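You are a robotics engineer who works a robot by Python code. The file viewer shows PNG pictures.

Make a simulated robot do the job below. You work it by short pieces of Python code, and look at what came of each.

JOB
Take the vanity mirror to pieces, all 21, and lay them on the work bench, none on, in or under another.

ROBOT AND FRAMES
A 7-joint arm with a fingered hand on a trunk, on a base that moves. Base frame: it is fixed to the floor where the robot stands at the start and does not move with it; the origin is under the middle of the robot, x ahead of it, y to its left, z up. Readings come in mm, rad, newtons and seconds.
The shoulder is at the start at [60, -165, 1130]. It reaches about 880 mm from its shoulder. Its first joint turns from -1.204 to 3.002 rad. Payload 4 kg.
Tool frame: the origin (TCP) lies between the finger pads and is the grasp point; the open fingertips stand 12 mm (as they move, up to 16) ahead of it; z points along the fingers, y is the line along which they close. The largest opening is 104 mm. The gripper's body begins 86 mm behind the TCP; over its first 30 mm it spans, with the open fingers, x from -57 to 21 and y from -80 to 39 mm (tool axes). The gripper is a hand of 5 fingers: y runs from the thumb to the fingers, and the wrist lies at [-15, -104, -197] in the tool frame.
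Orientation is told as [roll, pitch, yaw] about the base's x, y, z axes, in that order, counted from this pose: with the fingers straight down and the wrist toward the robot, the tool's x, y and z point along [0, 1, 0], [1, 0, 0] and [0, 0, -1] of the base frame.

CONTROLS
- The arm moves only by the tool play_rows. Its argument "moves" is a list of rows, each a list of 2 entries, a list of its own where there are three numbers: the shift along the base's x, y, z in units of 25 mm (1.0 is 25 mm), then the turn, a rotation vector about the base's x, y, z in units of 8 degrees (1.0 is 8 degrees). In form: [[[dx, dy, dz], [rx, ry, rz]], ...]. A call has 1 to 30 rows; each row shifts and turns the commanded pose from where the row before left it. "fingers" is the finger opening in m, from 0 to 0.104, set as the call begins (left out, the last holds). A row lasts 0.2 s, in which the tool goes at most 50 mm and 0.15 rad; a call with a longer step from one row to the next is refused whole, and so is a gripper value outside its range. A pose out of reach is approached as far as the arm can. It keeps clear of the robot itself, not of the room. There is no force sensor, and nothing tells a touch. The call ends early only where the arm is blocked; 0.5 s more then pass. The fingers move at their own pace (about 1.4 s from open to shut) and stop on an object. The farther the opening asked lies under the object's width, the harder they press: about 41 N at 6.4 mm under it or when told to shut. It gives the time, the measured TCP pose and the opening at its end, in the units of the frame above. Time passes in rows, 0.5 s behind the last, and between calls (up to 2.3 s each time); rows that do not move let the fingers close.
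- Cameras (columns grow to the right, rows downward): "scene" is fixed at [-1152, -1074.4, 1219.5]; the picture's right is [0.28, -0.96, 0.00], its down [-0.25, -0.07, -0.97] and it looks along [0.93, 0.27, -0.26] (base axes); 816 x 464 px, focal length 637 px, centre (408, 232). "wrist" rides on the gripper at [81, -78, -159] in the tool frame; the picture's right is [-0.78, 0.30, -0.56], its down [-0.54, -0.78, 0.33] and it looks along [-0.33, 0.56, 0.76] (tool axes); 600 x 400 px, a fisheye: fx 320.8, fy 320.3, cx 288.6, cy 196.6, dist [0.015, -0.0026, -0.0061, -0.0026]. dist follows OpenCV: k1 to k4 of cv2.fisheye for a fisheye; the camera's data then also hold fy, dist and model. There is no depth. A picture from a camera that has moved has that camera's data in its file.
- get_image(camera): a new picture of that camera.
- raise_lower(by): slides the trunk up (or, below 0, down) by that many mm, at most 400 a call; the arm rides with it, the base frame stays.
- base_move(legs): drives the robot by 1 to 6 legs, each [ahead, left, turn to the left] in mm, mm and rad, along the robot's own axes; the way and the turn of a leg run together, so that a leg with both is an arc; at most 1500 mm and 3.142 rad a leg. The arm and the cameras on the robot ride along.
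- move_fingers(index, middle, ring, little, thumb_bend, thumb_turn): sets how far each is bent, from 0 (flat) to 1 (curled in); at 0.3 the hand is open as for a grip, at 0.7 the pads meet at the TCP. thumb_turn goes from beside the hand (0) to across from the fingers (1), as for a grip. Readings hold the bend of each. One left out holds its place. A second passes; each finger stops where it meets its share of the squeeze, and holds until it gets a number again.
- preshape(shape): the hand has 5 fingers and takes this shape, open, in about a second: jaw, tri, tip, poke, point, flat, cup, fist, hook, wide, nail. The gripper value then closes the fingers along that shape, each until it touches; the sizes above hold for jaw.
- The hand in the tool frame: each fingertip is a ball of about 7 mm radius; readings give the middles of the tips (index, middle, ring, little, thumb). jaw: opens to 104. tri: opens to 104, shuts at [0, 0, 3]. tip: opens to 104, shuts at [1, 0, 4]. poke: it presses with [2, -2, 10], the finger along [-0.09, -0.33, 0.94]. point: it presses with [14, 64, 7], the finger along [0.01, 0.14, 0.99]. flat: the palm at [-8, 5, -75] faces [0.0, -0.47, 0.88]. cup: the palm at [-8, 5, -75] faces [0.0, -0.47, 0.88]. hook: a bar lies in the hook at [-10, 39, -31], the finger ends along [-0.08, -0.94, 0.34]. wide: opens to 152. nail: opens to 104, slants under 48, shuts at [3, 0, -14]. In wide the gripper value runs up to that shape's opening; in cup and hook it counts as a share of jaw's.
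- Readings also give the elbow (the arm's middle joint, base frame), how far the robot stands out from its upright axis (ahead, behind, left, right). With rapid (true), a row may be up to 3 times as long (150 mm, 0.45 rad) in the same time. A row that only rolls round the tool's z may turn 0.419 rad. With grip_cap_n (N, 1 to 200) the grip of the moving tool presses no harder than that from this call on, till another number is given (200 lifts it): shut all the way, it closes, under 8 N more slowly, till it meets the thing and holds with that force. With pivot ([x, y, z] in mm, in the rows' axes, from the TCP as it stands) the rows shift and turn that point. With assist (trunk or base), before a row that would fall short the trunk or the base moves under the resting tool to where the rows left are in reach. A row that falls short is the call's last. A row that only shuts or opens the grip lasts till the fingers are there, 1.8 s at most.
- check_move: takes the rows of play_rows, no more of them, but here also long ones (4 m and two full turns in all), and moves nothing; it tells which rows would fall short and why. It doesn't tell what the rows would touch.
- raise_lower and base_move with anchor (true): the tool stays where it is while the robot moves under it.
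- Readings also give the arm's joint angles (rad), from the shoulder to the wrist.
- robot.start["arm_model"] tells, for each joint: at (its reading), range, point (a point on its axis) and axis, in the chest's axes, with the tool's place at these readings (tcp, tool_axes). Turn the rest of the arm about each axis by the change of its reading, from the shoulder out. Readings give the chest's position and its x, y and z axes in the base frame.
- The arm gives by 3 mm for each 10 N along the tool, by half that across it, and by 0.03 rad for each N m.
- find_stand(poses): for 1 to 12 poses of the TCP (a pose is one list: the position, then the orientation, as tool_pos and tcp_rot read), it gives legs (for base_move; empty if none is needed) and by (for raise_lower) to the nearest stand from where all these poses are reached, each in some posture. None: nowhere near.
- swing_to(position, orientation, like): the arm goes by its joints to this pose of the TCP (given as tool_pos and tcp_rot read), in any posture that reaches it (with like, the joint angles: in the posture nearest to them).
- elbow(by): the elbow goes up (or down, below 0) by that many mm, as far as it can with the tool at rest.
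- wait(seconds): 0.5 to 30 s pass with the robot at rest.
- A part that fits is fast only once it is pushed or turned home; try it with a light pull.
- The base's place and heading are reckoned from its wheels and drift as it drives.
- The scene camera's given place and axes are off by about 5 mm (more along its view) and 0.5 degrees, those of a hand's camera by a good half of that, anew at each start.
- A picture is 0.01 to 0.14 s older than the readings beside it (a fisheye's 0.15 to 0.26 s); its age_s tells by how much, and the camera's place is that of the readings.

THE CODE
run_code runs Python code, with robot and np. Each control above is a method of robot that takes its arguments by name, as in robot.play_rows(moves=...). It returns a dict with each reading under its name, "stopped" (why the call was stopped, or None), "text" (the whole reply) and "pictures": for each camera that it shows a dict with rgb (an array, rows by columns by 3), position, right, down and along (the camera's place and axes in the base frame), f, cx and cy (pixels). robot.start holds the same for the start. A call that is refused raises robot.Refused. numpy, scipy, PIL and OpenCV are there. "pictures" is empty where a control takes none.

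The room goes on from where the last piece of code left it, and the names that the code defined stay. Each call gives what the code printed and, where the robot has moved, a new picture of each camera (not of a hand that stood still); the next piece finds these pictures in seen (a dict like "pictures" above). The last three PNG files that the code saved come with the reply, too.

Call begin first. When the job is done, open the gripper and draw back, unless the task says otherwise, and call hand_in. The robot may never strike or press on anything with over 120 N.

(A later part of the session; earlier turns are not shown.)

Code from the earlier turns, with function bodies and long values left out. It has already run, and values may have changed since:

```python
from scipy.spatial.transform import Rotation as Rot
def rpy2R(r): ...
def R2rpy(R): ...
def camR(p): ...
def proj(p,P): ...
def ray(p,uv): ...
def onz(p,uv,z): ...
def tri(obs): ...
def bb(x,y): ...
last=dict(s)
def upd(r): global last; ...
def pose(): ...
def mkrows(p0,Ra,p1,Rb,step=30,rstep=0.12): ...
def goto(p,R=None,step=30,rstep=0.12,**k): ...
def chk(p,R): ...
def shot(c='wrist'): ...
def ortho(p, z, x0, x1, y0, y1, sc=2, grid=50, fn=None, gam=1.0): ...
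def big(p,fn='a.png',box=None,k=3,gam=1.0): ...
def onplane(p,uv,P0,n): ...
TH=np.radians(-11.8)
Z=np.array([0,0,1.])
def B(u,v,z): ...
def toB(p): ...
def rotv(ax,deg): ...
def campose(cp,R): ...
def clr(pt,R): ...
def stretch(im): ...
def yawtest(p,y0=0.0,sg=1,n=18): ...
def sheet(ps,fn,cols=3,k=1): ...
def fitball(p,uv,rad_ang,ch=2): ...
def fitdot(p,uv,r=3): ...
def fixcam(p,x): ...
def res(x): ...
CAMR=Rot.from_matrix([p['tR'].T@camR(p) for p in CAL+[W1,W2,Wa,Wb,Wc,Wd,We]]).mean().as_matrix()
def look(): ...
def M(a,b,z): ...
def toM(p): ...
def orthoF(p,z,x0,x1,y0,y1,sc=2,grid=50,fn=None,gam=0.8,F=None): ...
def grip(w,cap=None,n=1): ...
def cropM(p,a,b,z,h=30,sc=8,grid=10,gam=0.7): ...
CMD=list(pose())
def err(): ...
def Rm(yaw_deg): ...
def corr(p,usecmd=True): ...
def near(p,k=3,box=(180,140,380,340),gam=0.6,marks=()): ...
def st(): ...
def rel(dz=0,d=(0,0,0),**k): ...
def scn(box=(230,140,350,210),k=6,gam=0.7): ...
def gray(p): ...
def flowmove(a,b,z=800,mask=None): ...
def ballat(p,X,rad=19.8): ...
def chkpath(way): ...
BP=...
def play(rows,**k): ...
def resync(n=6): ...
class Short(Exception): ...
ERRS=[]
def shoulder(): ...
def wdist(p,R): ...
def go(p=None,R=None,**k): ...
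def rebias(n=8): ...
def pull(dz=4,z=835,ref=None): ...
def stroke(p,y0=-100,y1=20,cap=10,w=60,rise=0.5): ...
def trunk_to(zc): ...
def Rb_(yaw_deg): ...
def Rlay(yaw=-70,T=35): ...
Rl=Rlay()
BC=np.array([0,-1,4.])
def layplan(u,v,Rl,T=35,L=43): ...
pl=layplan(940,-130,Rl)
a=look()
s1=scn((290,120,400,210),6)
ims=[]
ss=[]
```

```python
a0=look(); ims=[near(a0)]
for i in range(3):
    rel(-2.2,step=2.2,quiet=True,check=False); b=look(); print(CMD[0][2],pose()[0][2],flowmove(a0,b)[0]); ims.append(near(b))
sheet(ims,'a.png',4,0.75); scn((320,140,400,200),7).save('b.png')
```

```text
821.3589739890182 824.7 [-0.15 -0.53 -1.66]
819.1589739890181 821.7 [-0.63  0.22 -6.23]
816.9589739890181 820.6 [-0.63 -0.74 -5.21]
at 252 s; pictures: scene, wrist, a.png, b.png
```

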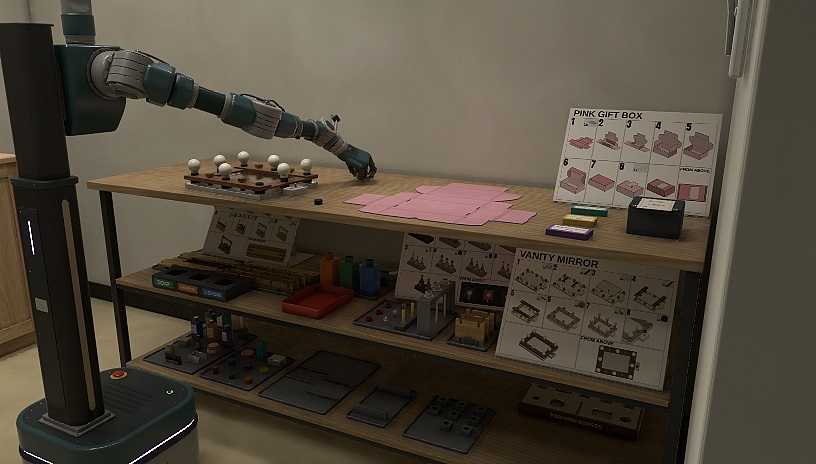

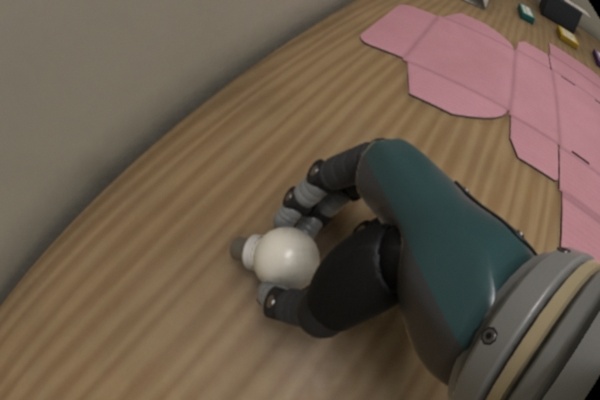

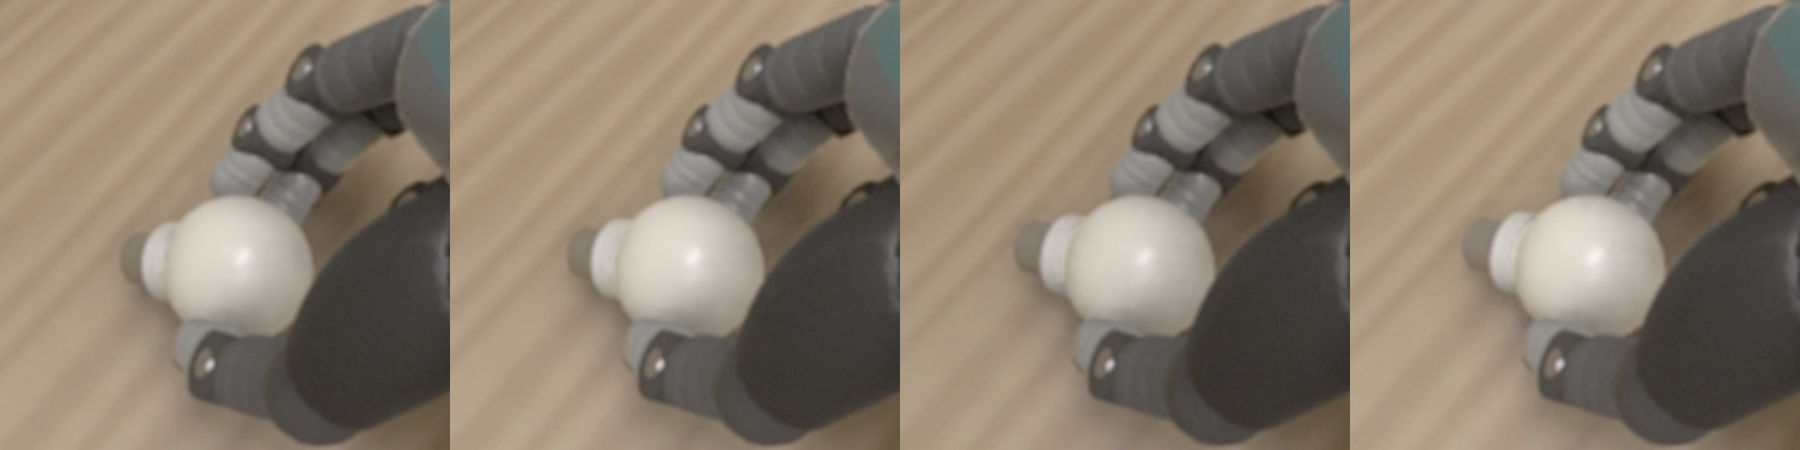

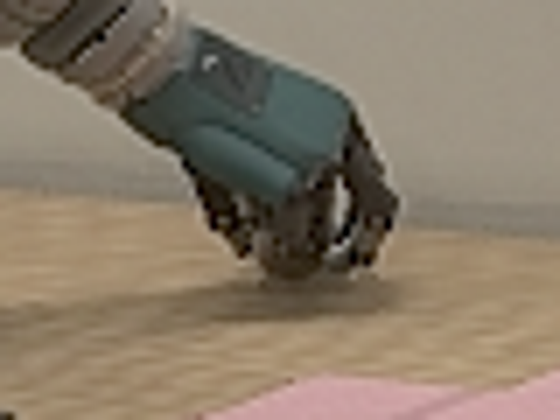

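```python
rel(1.5,quiet=True); grip(38); grip(38,n=2); a=look(); grip(54); grip(54,n=2); b=look()
rel(35,step=6,quiet=True); c=look(); upd(robot.wait(seconds=3)); d=look()
sheet([near(x,box=(150,140,350,340)) for x in(a,b,c,d)],'a.png',4,0.75); print(err()[0],np.degrees(err()[1]))
```

```text
[0.78 0.4  3.44] [ 1.27  0.45 -1.68]
at 262 s; pictures: scene, wrist, a.png
```

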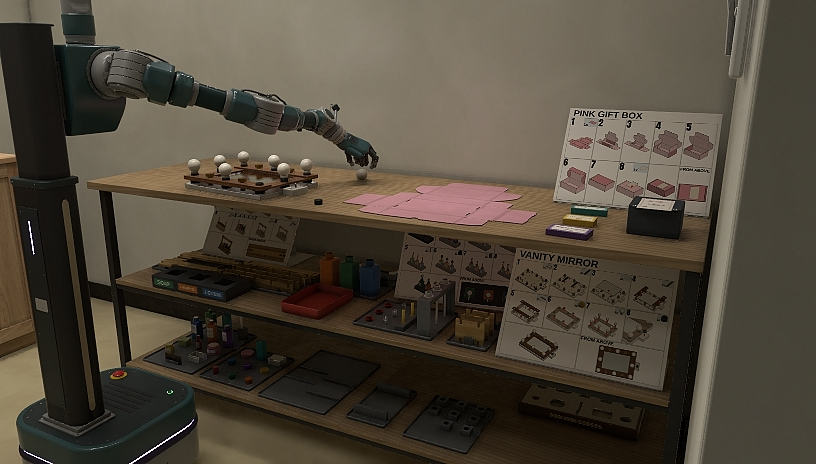

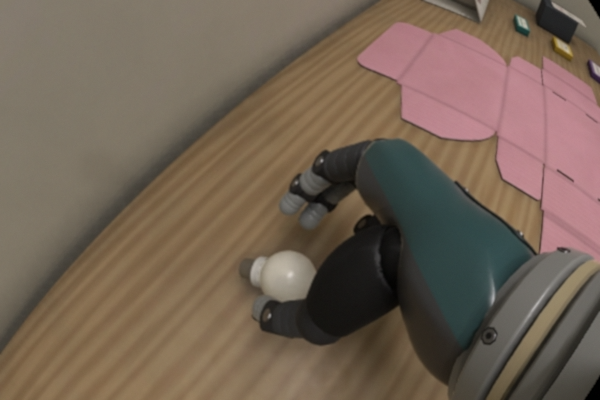

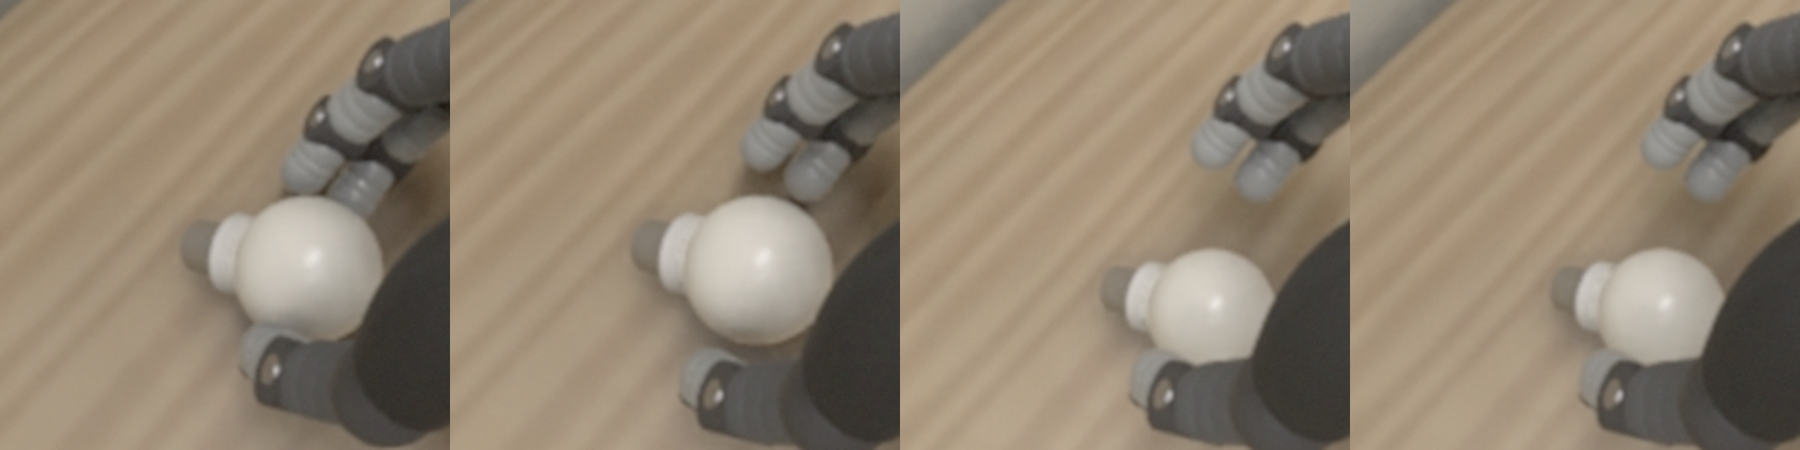

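```python
rel(80,quiet=True); ERRS.clear()
go(B(820,-80,950),Rb_(-60),quiet=True)
for y,z in [(-70,940),(-50,935),(-80,940),(-60,930),(-40,935),(-75,930)]: go(M(106,-147,z),Rm(y),quiet=True,fingers=0.06)
print(np.array(ERRS)); rebias(6)
go(M(106,-147,925),Rm(-80)); e=look()
print(np.degrees(Rot.from_matrix(CAMR.T@pose()[1].T@camR(shot())).as_rotvec()))
for k in ('MR','FR','FM'): print(k,ballat(e,M(*BP[k],873.5)))
```

```text
[[-0.11 -1.5   3.6   0.21  0.48 -2.17]
 [-0.24 -0.08  4.5   0.16  0.46 -2.45]
 [ 0.06 -0.08  2.9   0.22  0.52 -2.1 ]
 [-0.44  1.32  2.3   0.25  0.14 -2.13]
 [ 1.16  0.42  3.2   0.31  0.47 -2.36]
 [-0.24  0.62  3.    0.03  0.49 -2.31]
 [ 1.26  1.22  2.9   0.41  0.09 -2.09]]
rebias [ 0.26  0.57  3.13  0.23  0.36 -2.24]
[-0.03 -0.02 -0.08]
MR (array([342.09, 341.95]), array([  -2.87, -146.42,  873.5 ]), np.float64(20.693736414108024), np.float64(0.3310203411648782))
FR (array([249.1 , 271.49]), array([ 103.57, -146.47,  873.5 ]), np.float64(20.481851928609192), np.float64(0.1422677597641786))
Traceback (most recent call last):
  File "code41", line 8, in <module>
    for k in ('MR','FR','FM'): print(k,ballat(e,M(*BP[k],873.5)))
                                       ~~~~~~^^^^^^^^^^^^^^^^^^^
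  File "code27", line 7, in ballat
    dist=np.linalg.norm(X-p['position']); c,ang,e=fitball(p,proj(p,X)[0],np.arcsin(rad/dist))
                                                  ~~~~~~~^^^^^^^^^^^^^^^^^^^^^^^^^^^^^^^^^^^^
  File "code15", line 27, in fitball
    o=least_squares(f,[0,0,a0],loss='cauchy',f_scale=0.3)
  File "code15", line 26, in <lambda>
    f=lambda x:(np.arccos(E@((d+x[0]*e1+x[1]*e2)/np.linalg.norm(d+x[0]*e1+x[1]*e2)))-x[2])*320
                          ~^^~~~~~~~~~~~~~~~~~~~~~~~~~~~~~~~~~~~~~~~~~~~~~~~~~~~~~~
ValueError: matmul: Input operand 1 has a mismatch in its core dimension 0, with gufunc signature (n?,k),(k,m?)->(n?,m?) (size 3 is different from 0)
at 274 s; pictures: scene, wrist
```

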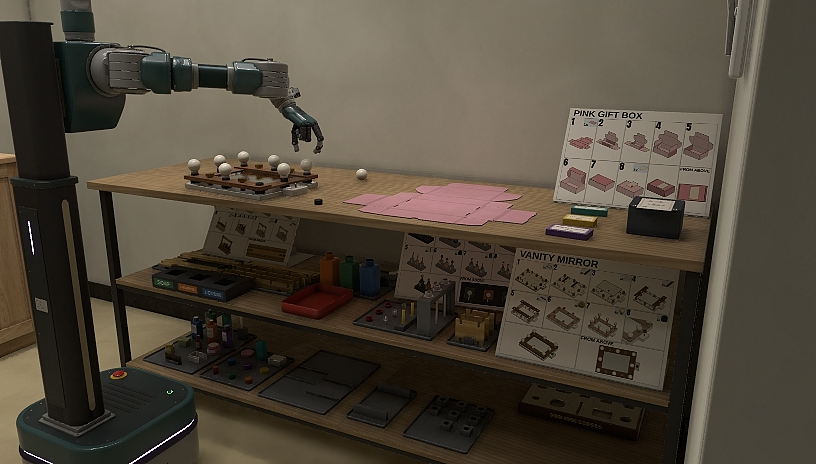

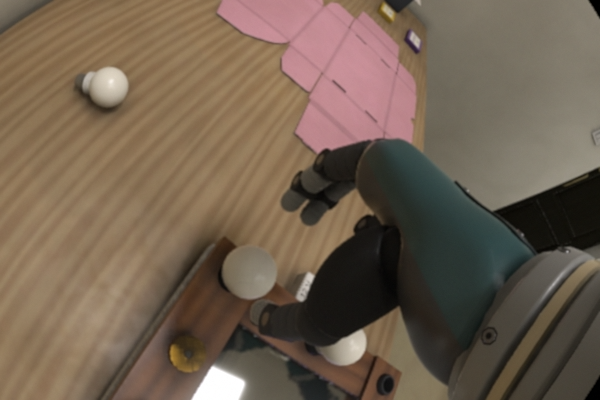

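```python
def locate_bulb(k,ys=(10,-100),z=922):
    a_,b_=BP[k]; es=[]
    for y in ys:
        go(M(a_,b_,z),Rm(y),fingers=0.058); e=look(); es.append(ballat(e,M(a_,b_,873.5))[1])
    print('  seen',es); m=np.mean(es,0); return M(m[0],m[1],877)
def heldball(p): 
    c,ang,e=fitball(p,(284.5,257.8),0.102); return c
def pulltest(dz=5):
    a,b,m,e=pull(dz); sh=heldball(b)-heldball(a)
    print('  pull: hand rose',m,'err',e,'ball shift px',sh,'open',last['opening']); return a,b,m[2],np.linalg.norm(sh)
p=locate_bulb('FR'); go(p,step=12)
print(stroke(p,-105,15))
a,b,h,sh=pulltest()
sheet([near(a),near(b)],'a.png',2)
```

```text
seen [array([ 104.61, -146.2 ,  873.5 ]), array([ 102.63, -147.56,  873.5 ])]
(35.3, 30.9, array([ 1.2 ,  0.21, -0.3 ]))
  pull: hand rose [0.02 0.04 0.09] err [ 1.2   1.31 -3.4 ] ball shift px [0.09 0.32] open 33.8
at 293 s; pictures: scene, wrist, a.png
```

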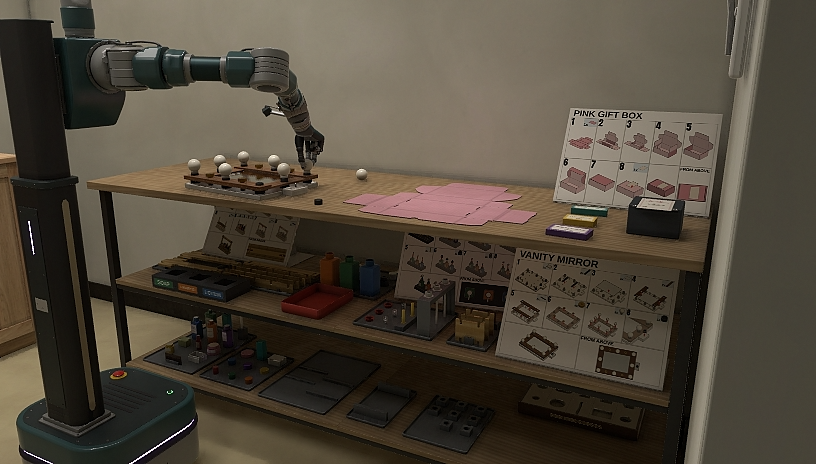

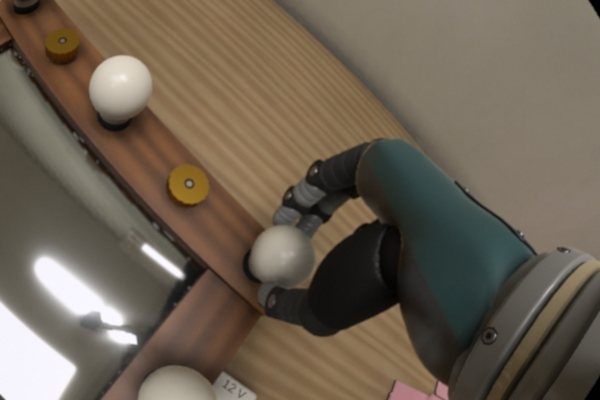

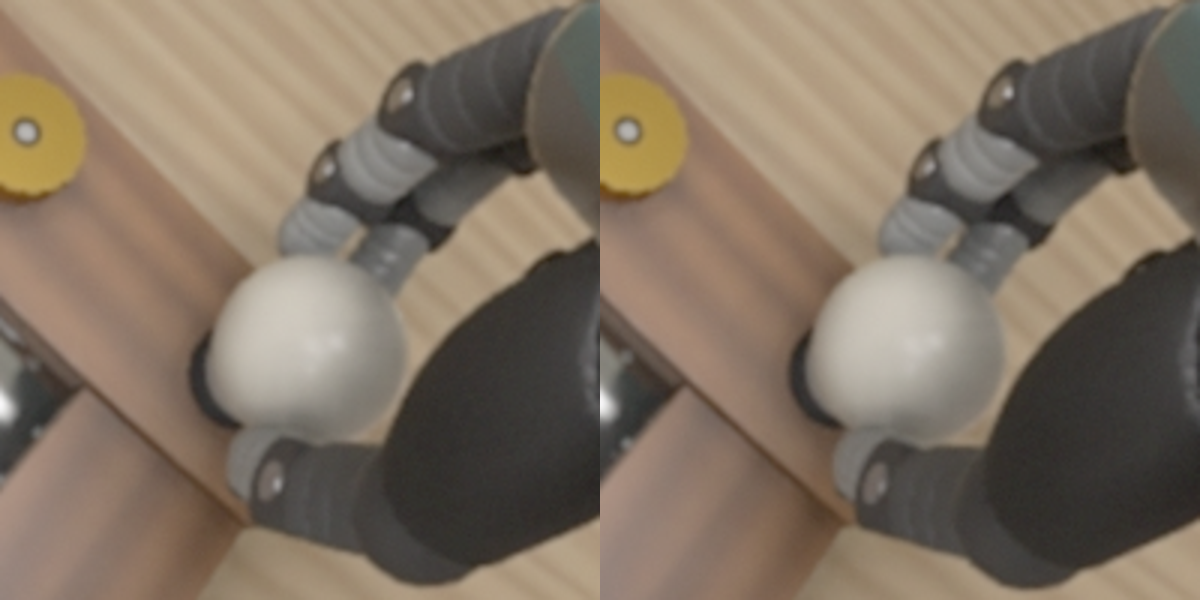

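```python
def release(w=58): grip(w); grip(w,n=1)
rel(-5,step=2.5,quiet=True); release()
p[2]=875.5
print(stroke(p,-105,15))
a,b,h,sh=pulltest()
ims=[near(a),near(b)]
if h>2.5 and sh<1.5:
    a,b,h,sh=pulltest(7); ims.append(near(b))
sheet(ims,'a.png',3)
```

```text
(33.1, 32.2, array([ 0.4 , -3.69, -1.4 ]))
  pull: hand rose [-1.32  2.22  6.  ] err [0.1  0.01 0.1 ] ball shift px [-0.8 -0.4] open 31.1
  pull: hand rose [-1.03  1.01  8.35] err [ 0.6   0.31 -0.3 ] ball shift px [1.98 1.4 ] open 31.8
at 311 s; pictures: scene, wrist, a.png
```

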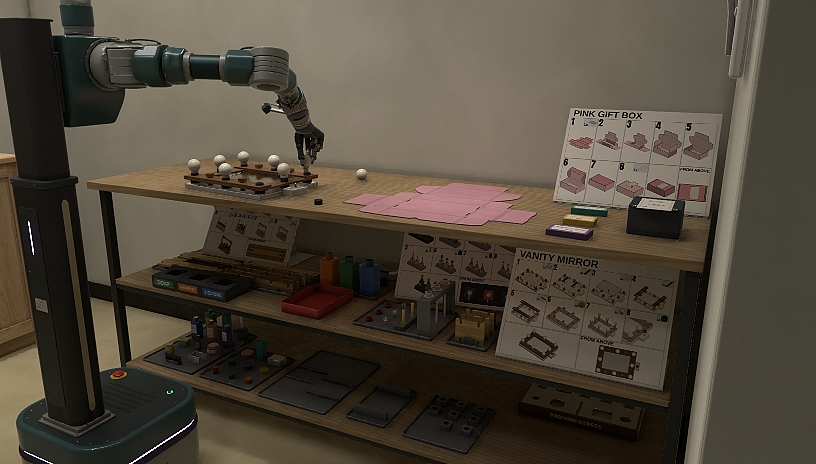

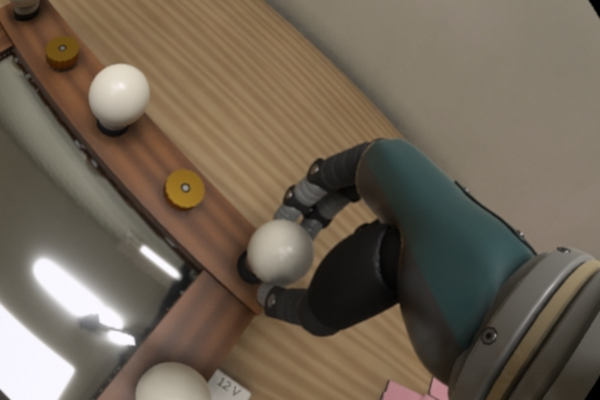

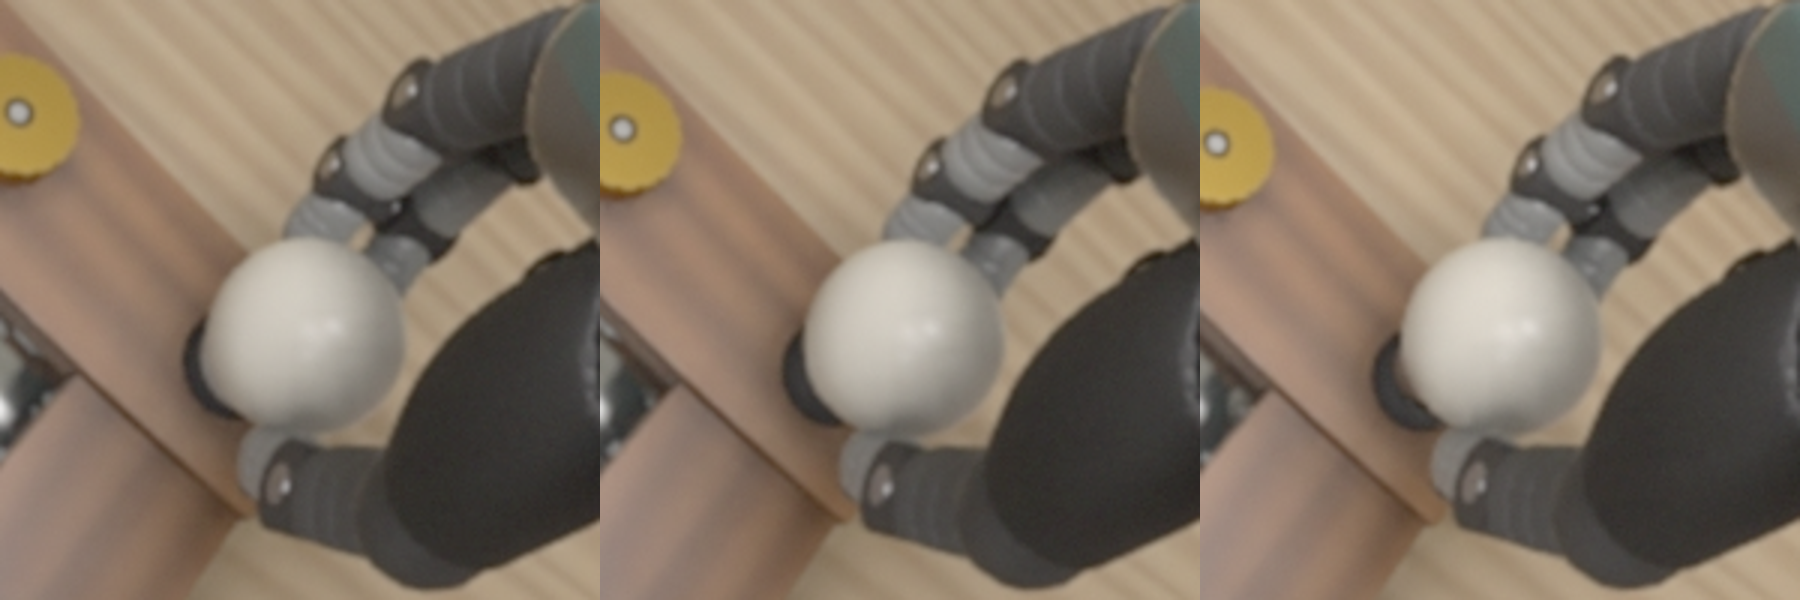

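```python
st(); rel(-12,step=3,quiet=True); release(); a=look(); st()
def ballfit_near(a,z=873.5):
    c,ang,e=fitball(a,(284.5,257.8),0.102); return toM(onz(a,c,z)),c,20.3/np.sin(ang)
print(ballfit_near(a))
ims=[near(a)]
for y in (-45,-105):
    go(None,Rm(y)); a=look(); print(y,ballfit_near(a),err()[0]); ims.append(near(a))
sheet(ims,'a.png',3)
```

```text
tcp [ 104.1  -146.41  887.7 ] err [ 0.6   0.31 -0.3 ] open 31.8 tips [8.8, 22.6, 4.0] [-8.9, 19.7, 3.3] [1.1, -24.9, 3.3]
tcp [ 104.46 -147.56  875.8 ] err [ 0.6  -0.89 -0.2 ] open 58.5 tips [7.9, 36.0, 4.1] [-9.6, 36.1, 4.3] [0.0, -36.5, 2.8]
(array([ 104.89, -147.64,  873.5 ]), array([284.4 , 257.24]), np.float64(188.89724749928965))
-45 (array([ 103.97, -149.17,  873.5 ]), array([285.46, 255.55]), np.float64(190.39412870238252)) [-0.   -1.49 -0.7 ]
-105 (array([ 101.99, -147.56,  873.5 ]), array([285.89, 256.23]), np.float64(196.53213712310998)) [ 0.6  -0.19 -0.6 ]
at 320 s; pictures: scene, wrist, a.png
```

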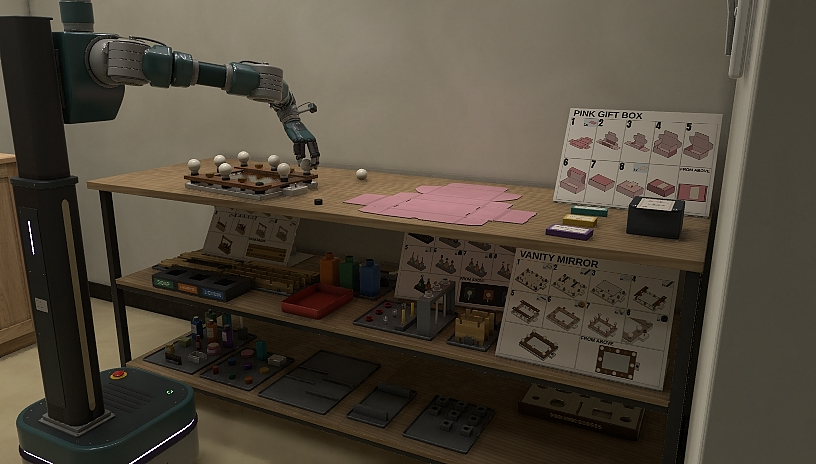

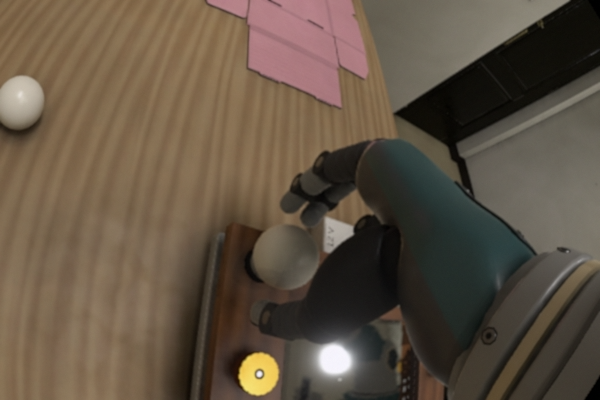

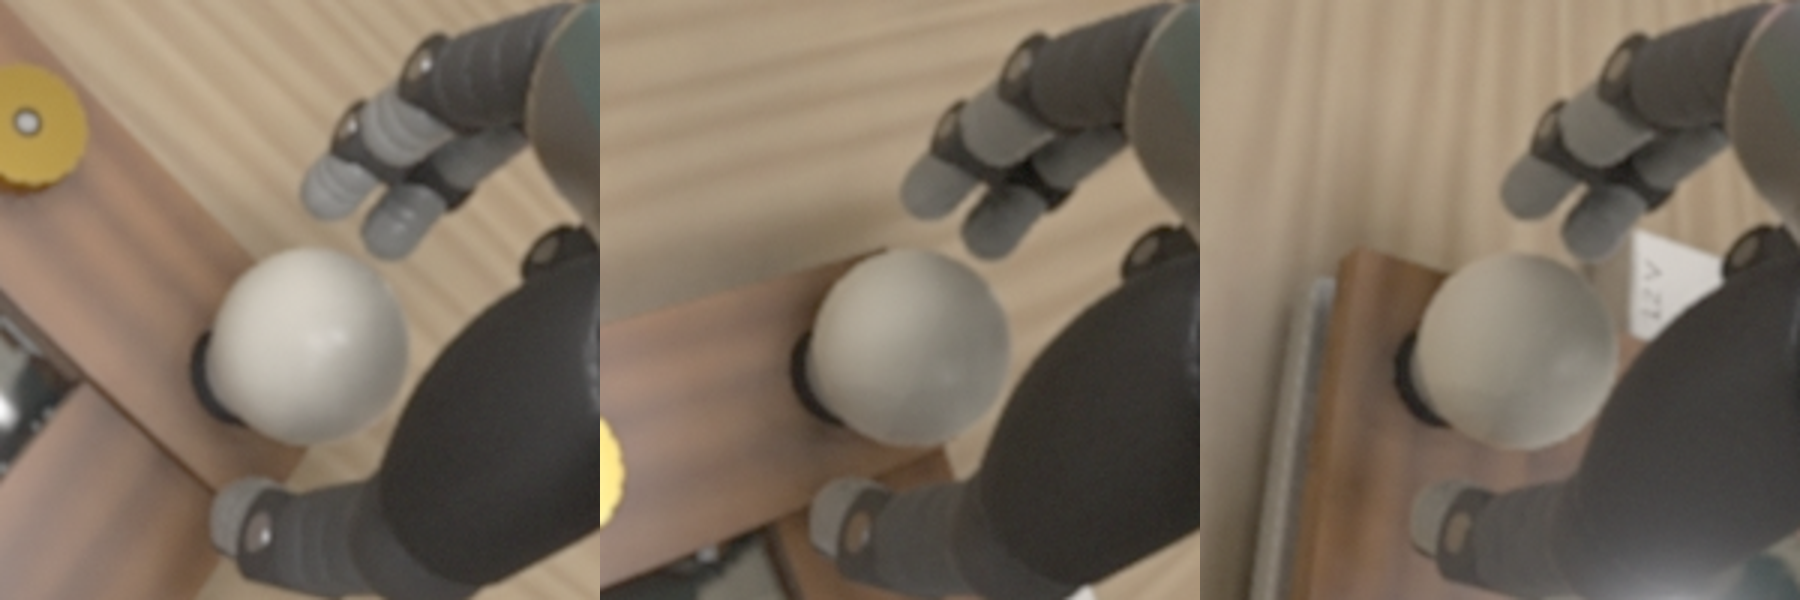

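```python
def takeout(y=-60):
    go(None,Rm(y)); grip(0,10); grip(0,10,1)
    a,b,h,sh=pulltest()
    if not(h>2.3 and sh<2): 
        rel(-5,step=2.5,quiet=True); return False,near(b)
    rel(20,step=4,quiet=True); rel(65,step=15,quiet=True); c=look()
    print('  held at',heldball(c),last['opening'],err()[0]); return True,near(c)
def laybulb(u,v,yaw=-70,T=35,via=None):
    Rl=Rlay(yaw,T); pl=layplan(u,v,Rl,T)
    if via is not None: go(via,Rb_(-60))
    top=pl[0].copy(); top[2]=960
    go(top,Rl); go(pl[0]+Z*40,step=20); go(pl[0]+Z*4,step=12); grip(0,5)
    off=np.mean(ERRS[-3:],0)[2]
    for q in pl: go(q-Z*(2.0+off*0.7),step=3,quiet=True,check=False)
    rel(-1,quiet=True,check=False)
    a=look(); print('  down: z',pose()[0][2],'off',off)
    grip(38); grip(38,n=2); grip(54); grip(54,n=1)
    rel(30,step=6,quiet=True); b=look(); rel(90,quiet=True)
    return [near(a,box=(170,150,370,350)),near(b,box=(170,150,370,350))]
ok,im=takeout(); ims=[im]
if ok: ims+=laybulb(940,-40)
sheet(ims,'a.png',3)
```

```text
pull: hand rose [ 0.84 -0.41  6.37] err [ 0.3  -1.09  0.3 ] ball shift px [0.03 0.07] open 33.7
  held at [284.72 256.45] 34.2 [-1.4   0.01 -2.  ]
off by [ 2.55  0.5  -3.12] [ 0.2  -0.21 -0.31]
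  down: z 820.8 off -1.410120757359967
at 348 s; pictures: scene, wrist, a.png
```

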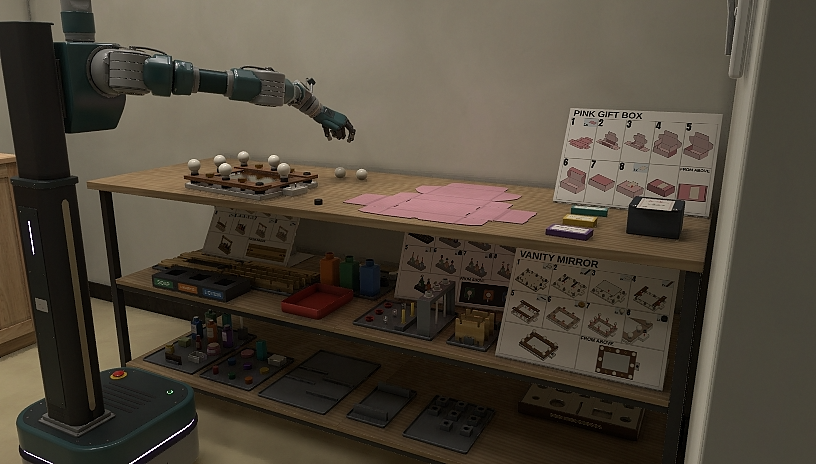

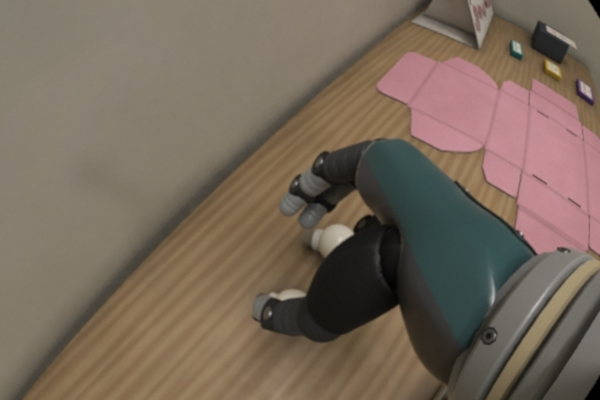

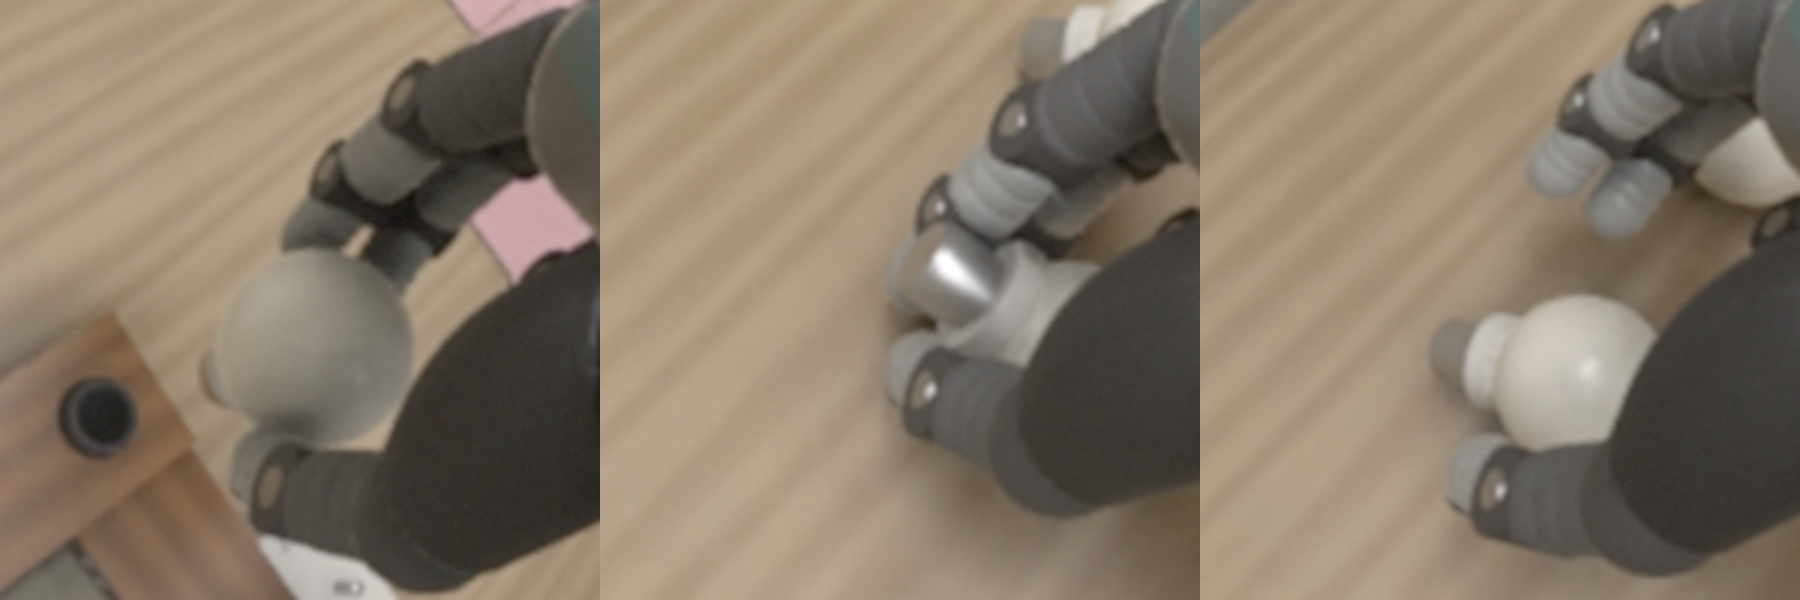

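```python
def laybulb(u,v,yaw=-70,T=35,via=None):
    Rl=Rlay(yaw,T); pl=layplan(u,v,Rl,T)
    if via is not None: go(via,Rb_(-60))
    top=pl[0].copy(); top[2]=960
    go(top,Rl); go(pl[0]+Z*40,step=20); go(pl[0]+Z*15,step=12); go(pl[0]+Z*2,step=6); grip(min(31,last['opening']-2.5),5)
    off=np.mean(ERRS[-4:],0)[2]
    for q in pl: go(q-Z*(1.0+off*0.7),step=3,quiet=True,check=False)
    a=look(); print('  down: z',pose()[0][2],'off',round(off,1),'open',last['opening'])
    grip(38); grip(38,n=2); grip(54); grip(54,n=1)
    rel(30,step=6,quiet=True); b=look(); rel(90,quiet=True)
    return [near(a,box=(170,150,370,350)),near(b,box=(170,150,370,350))]
def unscrew_bulb(k,z=877):
    p=locate_bulb(k); p[2]=z; go(p,step=12)
    for i in range(2):
        print('  stroke',stroke(p,-105,15)); release()
    go(p,Rm(-60)); ok,im=takeout()
    return ok,im
go(M(106,0,950),Rm(-40))
ok,im=unscrew_bulb('FM'); ims=[im]; print(ok)
if ok: ims+=laybulb(940,50)
sheet(ims,'a.png',3)
```

```text
seen [array([105.39,  -1.64, 873.5 ]), array([102.62,  -2.17, 873.5 ])]
  stroke (33.4, 32.2, array([-1.58, -0.59, -0.3 ]))
  stroke (33.1, 33.1, array([ 0.82, -0.99, -2.5 ]))
  pull: hand rose [0.14 0.15 1.49] err [ 0.82 -0.39 -3.1 ] ball shift px [-0.66  0.1 ] open 30.4
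False
at 388 s; pictures: scene, wrist, a.png
```

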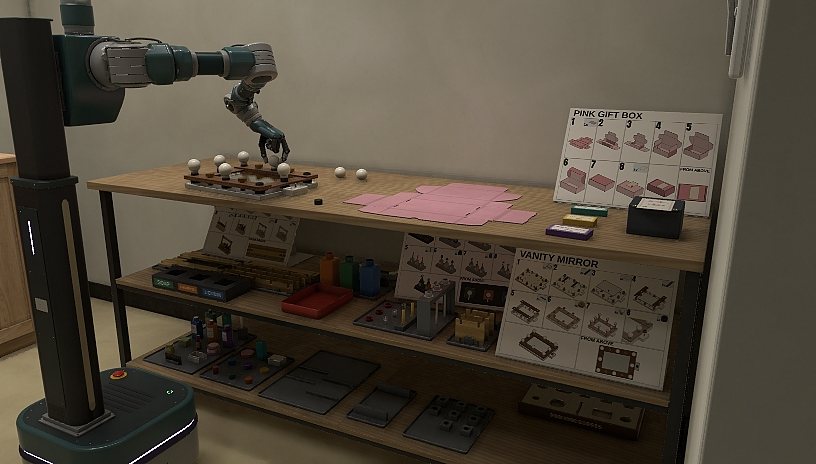

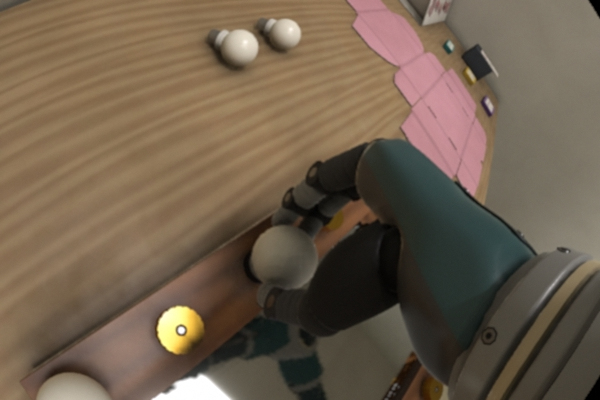

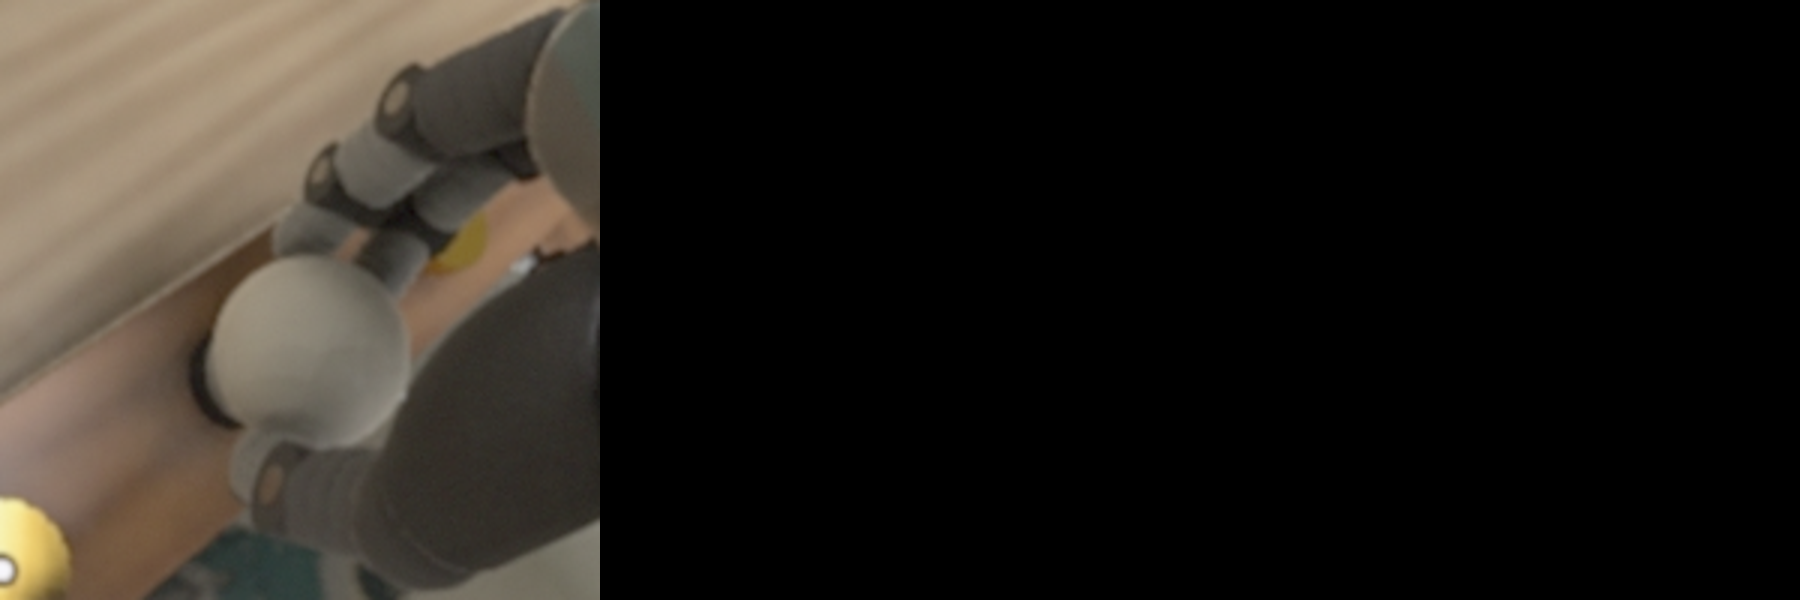

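```python
def more(p,n=3):
    for i in range(n):
        release(); print('  stroke',stroke(p,-105,15)); release()
        go(p,Rm(-60)); ok,im=takeout()
        if ok: break
    return ok,im
p=CMD[0].copy(); print(toM(p))
ok,im=more(p,2); ims=[im]; print(ok)
if ok: ims+=laybulb(940,50)
sheet(ims,'a.png',3)
```

```text
[104.01  -1.9  877.  ]
  stroke (31.8, 31.5, array([ 0.82, -1.99, -0.8 ]))
  pull: hand rose [-0.13  1.31  5.48] err [-0.38 -0.19  0.7 ] ball shift px [ 0.05 -0.43] open 32.3
  held at [283.97 258.74] 33.1 [-1.38  0.21 -2.8 ]
True
  down: z 821.2 off -0.5 open 33.3
at 430 s; pictures: scene, wrist, a.png
```

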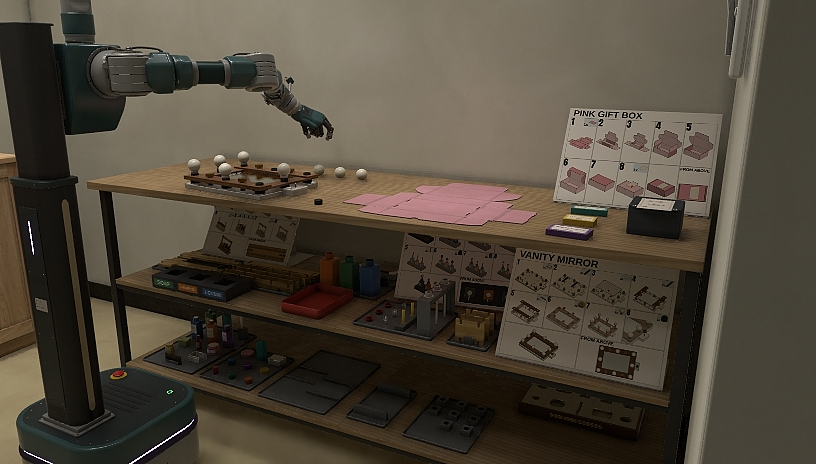

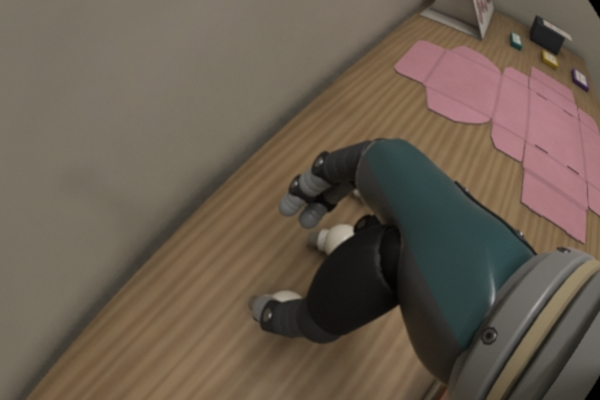

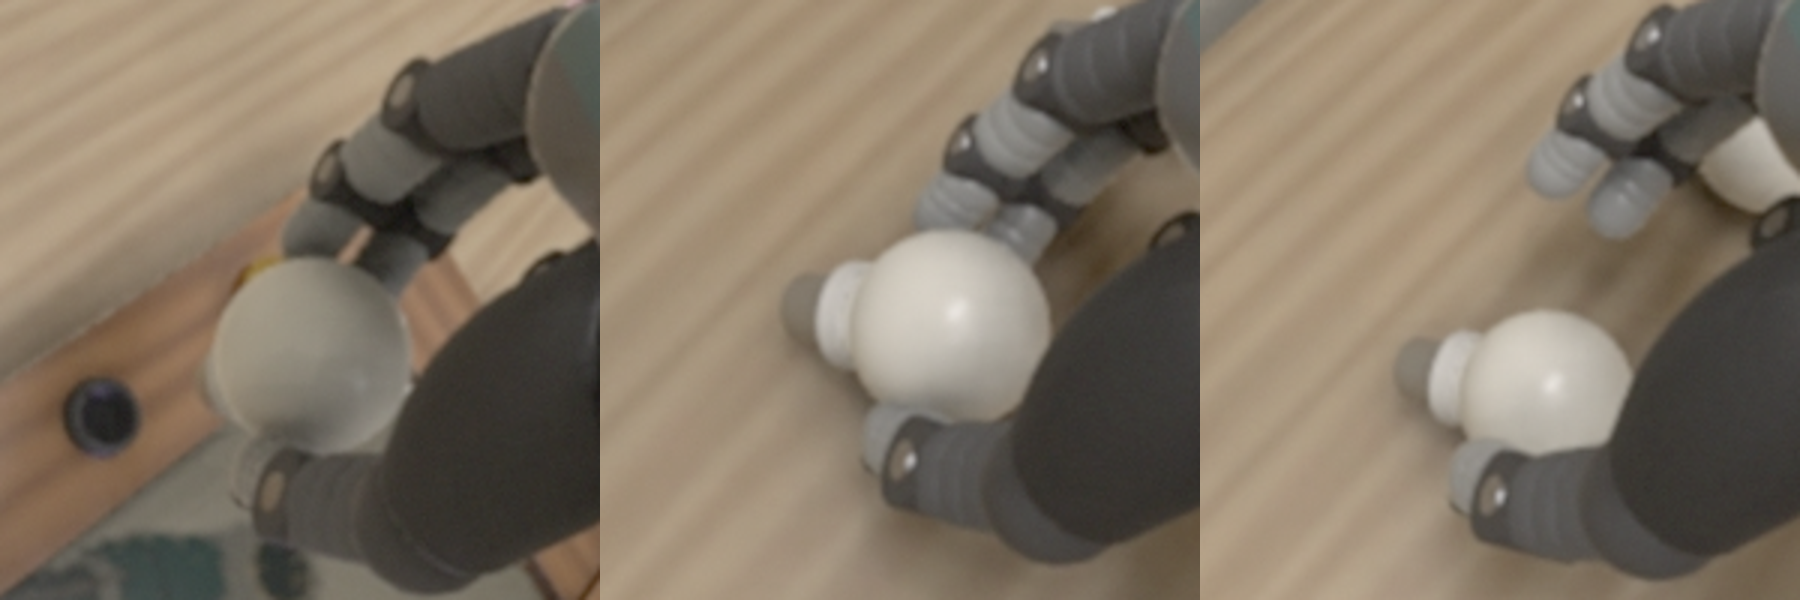

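```python
def unscrew_bulb(k,z=877):
    p=locate_bulb(k); p[2]=z; go(p,step=12)
    for i in range(3):
        print('  stroke',stroke(p,-105,15)); release()
    go(p,Rm(-60)); ok,im=takeout()
    if not ok: ok,im=more(p,2)
    return ok,im
go(M(106,147,955),Rm(-20))
ok,im=unscrew_bulb('FL'); ims=[im]; print(ok)
if ok: ims+=laybulb(940,140)
sheet(ims,'a.png',3,0.7)
```

```text
seen [array([104.66, 143.78, 873.5 ]), array([101.91, 143.13, 873.5 ])]
  stroke (34.1, 32.3, array([-0.61, -3.17, -3.6 ]))
  stroke (33.0, 33.4, array([ 0.49,  0.23, -0.7 ]))
  stroke (32.8, 31.9, array([-0.01, -4.97, -2.4 ]))
  pull: hand rose [-0.92  1.59  4.55] err [-0.41  0.63 -1.5 ] ball shift px [0.12 0.  ] open 33.0
  held at [285.78 256.39] 33.2 [-0.31 -0.47 -3.4 ]
True
  down: z 821.0 off -1.8 open 27.9
at 507 s; pictures: scene, wrist, a.png
```

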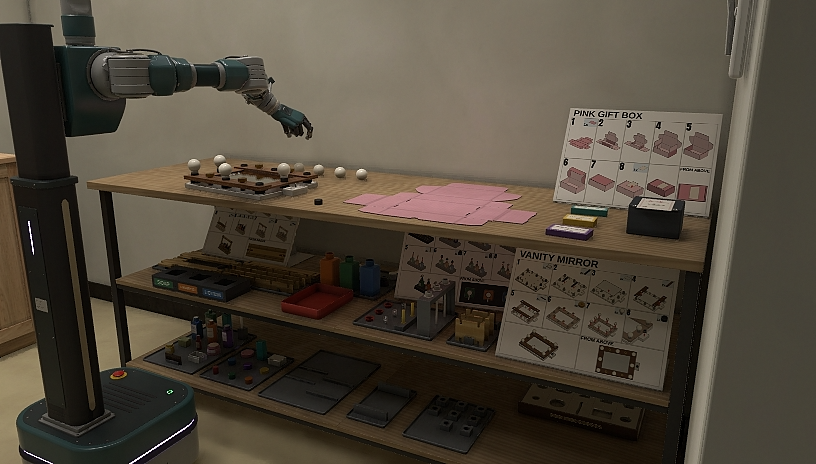

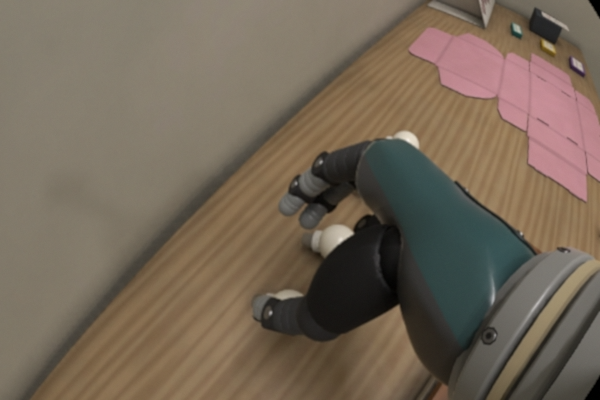

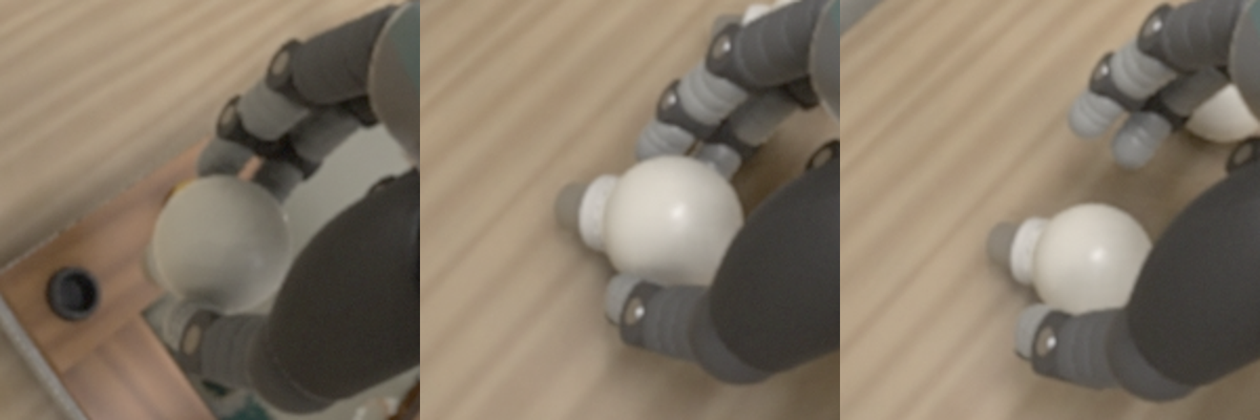

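```python
rebias(2) if False else None
E_=np.array(ERRS[-45:]); print(np.median(E_,0)); CMD[0]=CMD[0]+np.median(E_,0)[:3]; ERRS.clear()
go(M(0,147,955),Rm(-20))
ok,im=unscrew_bulb('ML'); ims=[im]; print(ok)
if ok:
    Rl=Rlay(-70,38); print(wdist(layplan(915,-225,Rl,38)[0],Rl))
    ims+=laybulb(915,-225,T=38,via=B(760,-60,965))
sheet(ims,'a.png',3,0.7)
```

```text
[-0.01 -0.29 -1.4   0.18 -0.05 -0.94]
  seen [array([ -0.29, 143.26, 873.5 ]), array([ -2.53, 142.87, 873.5 ])]
  stroke (30.9, 31.5, array([-0.3 , -0.89, -0.9 ]))
  stroke (32.0, 32.0, array([ 0.2 , -0.89, -0.2 ]))
  stroke (33.7, 31.5, array([-0.3 , -0.89, -0.7 ]))
  pull: hand rose [1.14 1.18 8.52] err [0.7  0.01 0.6 ] ball shift px [-0.5   0.79] open 32.9
  held at [282.86 257.87] 33.6 [-1.1   1.01  0.2 ]
True
643.6098086846004
  down: z 821.0 off 0.9 open 34.0
at 584 s; pictures: scene, wrist, a.png
```

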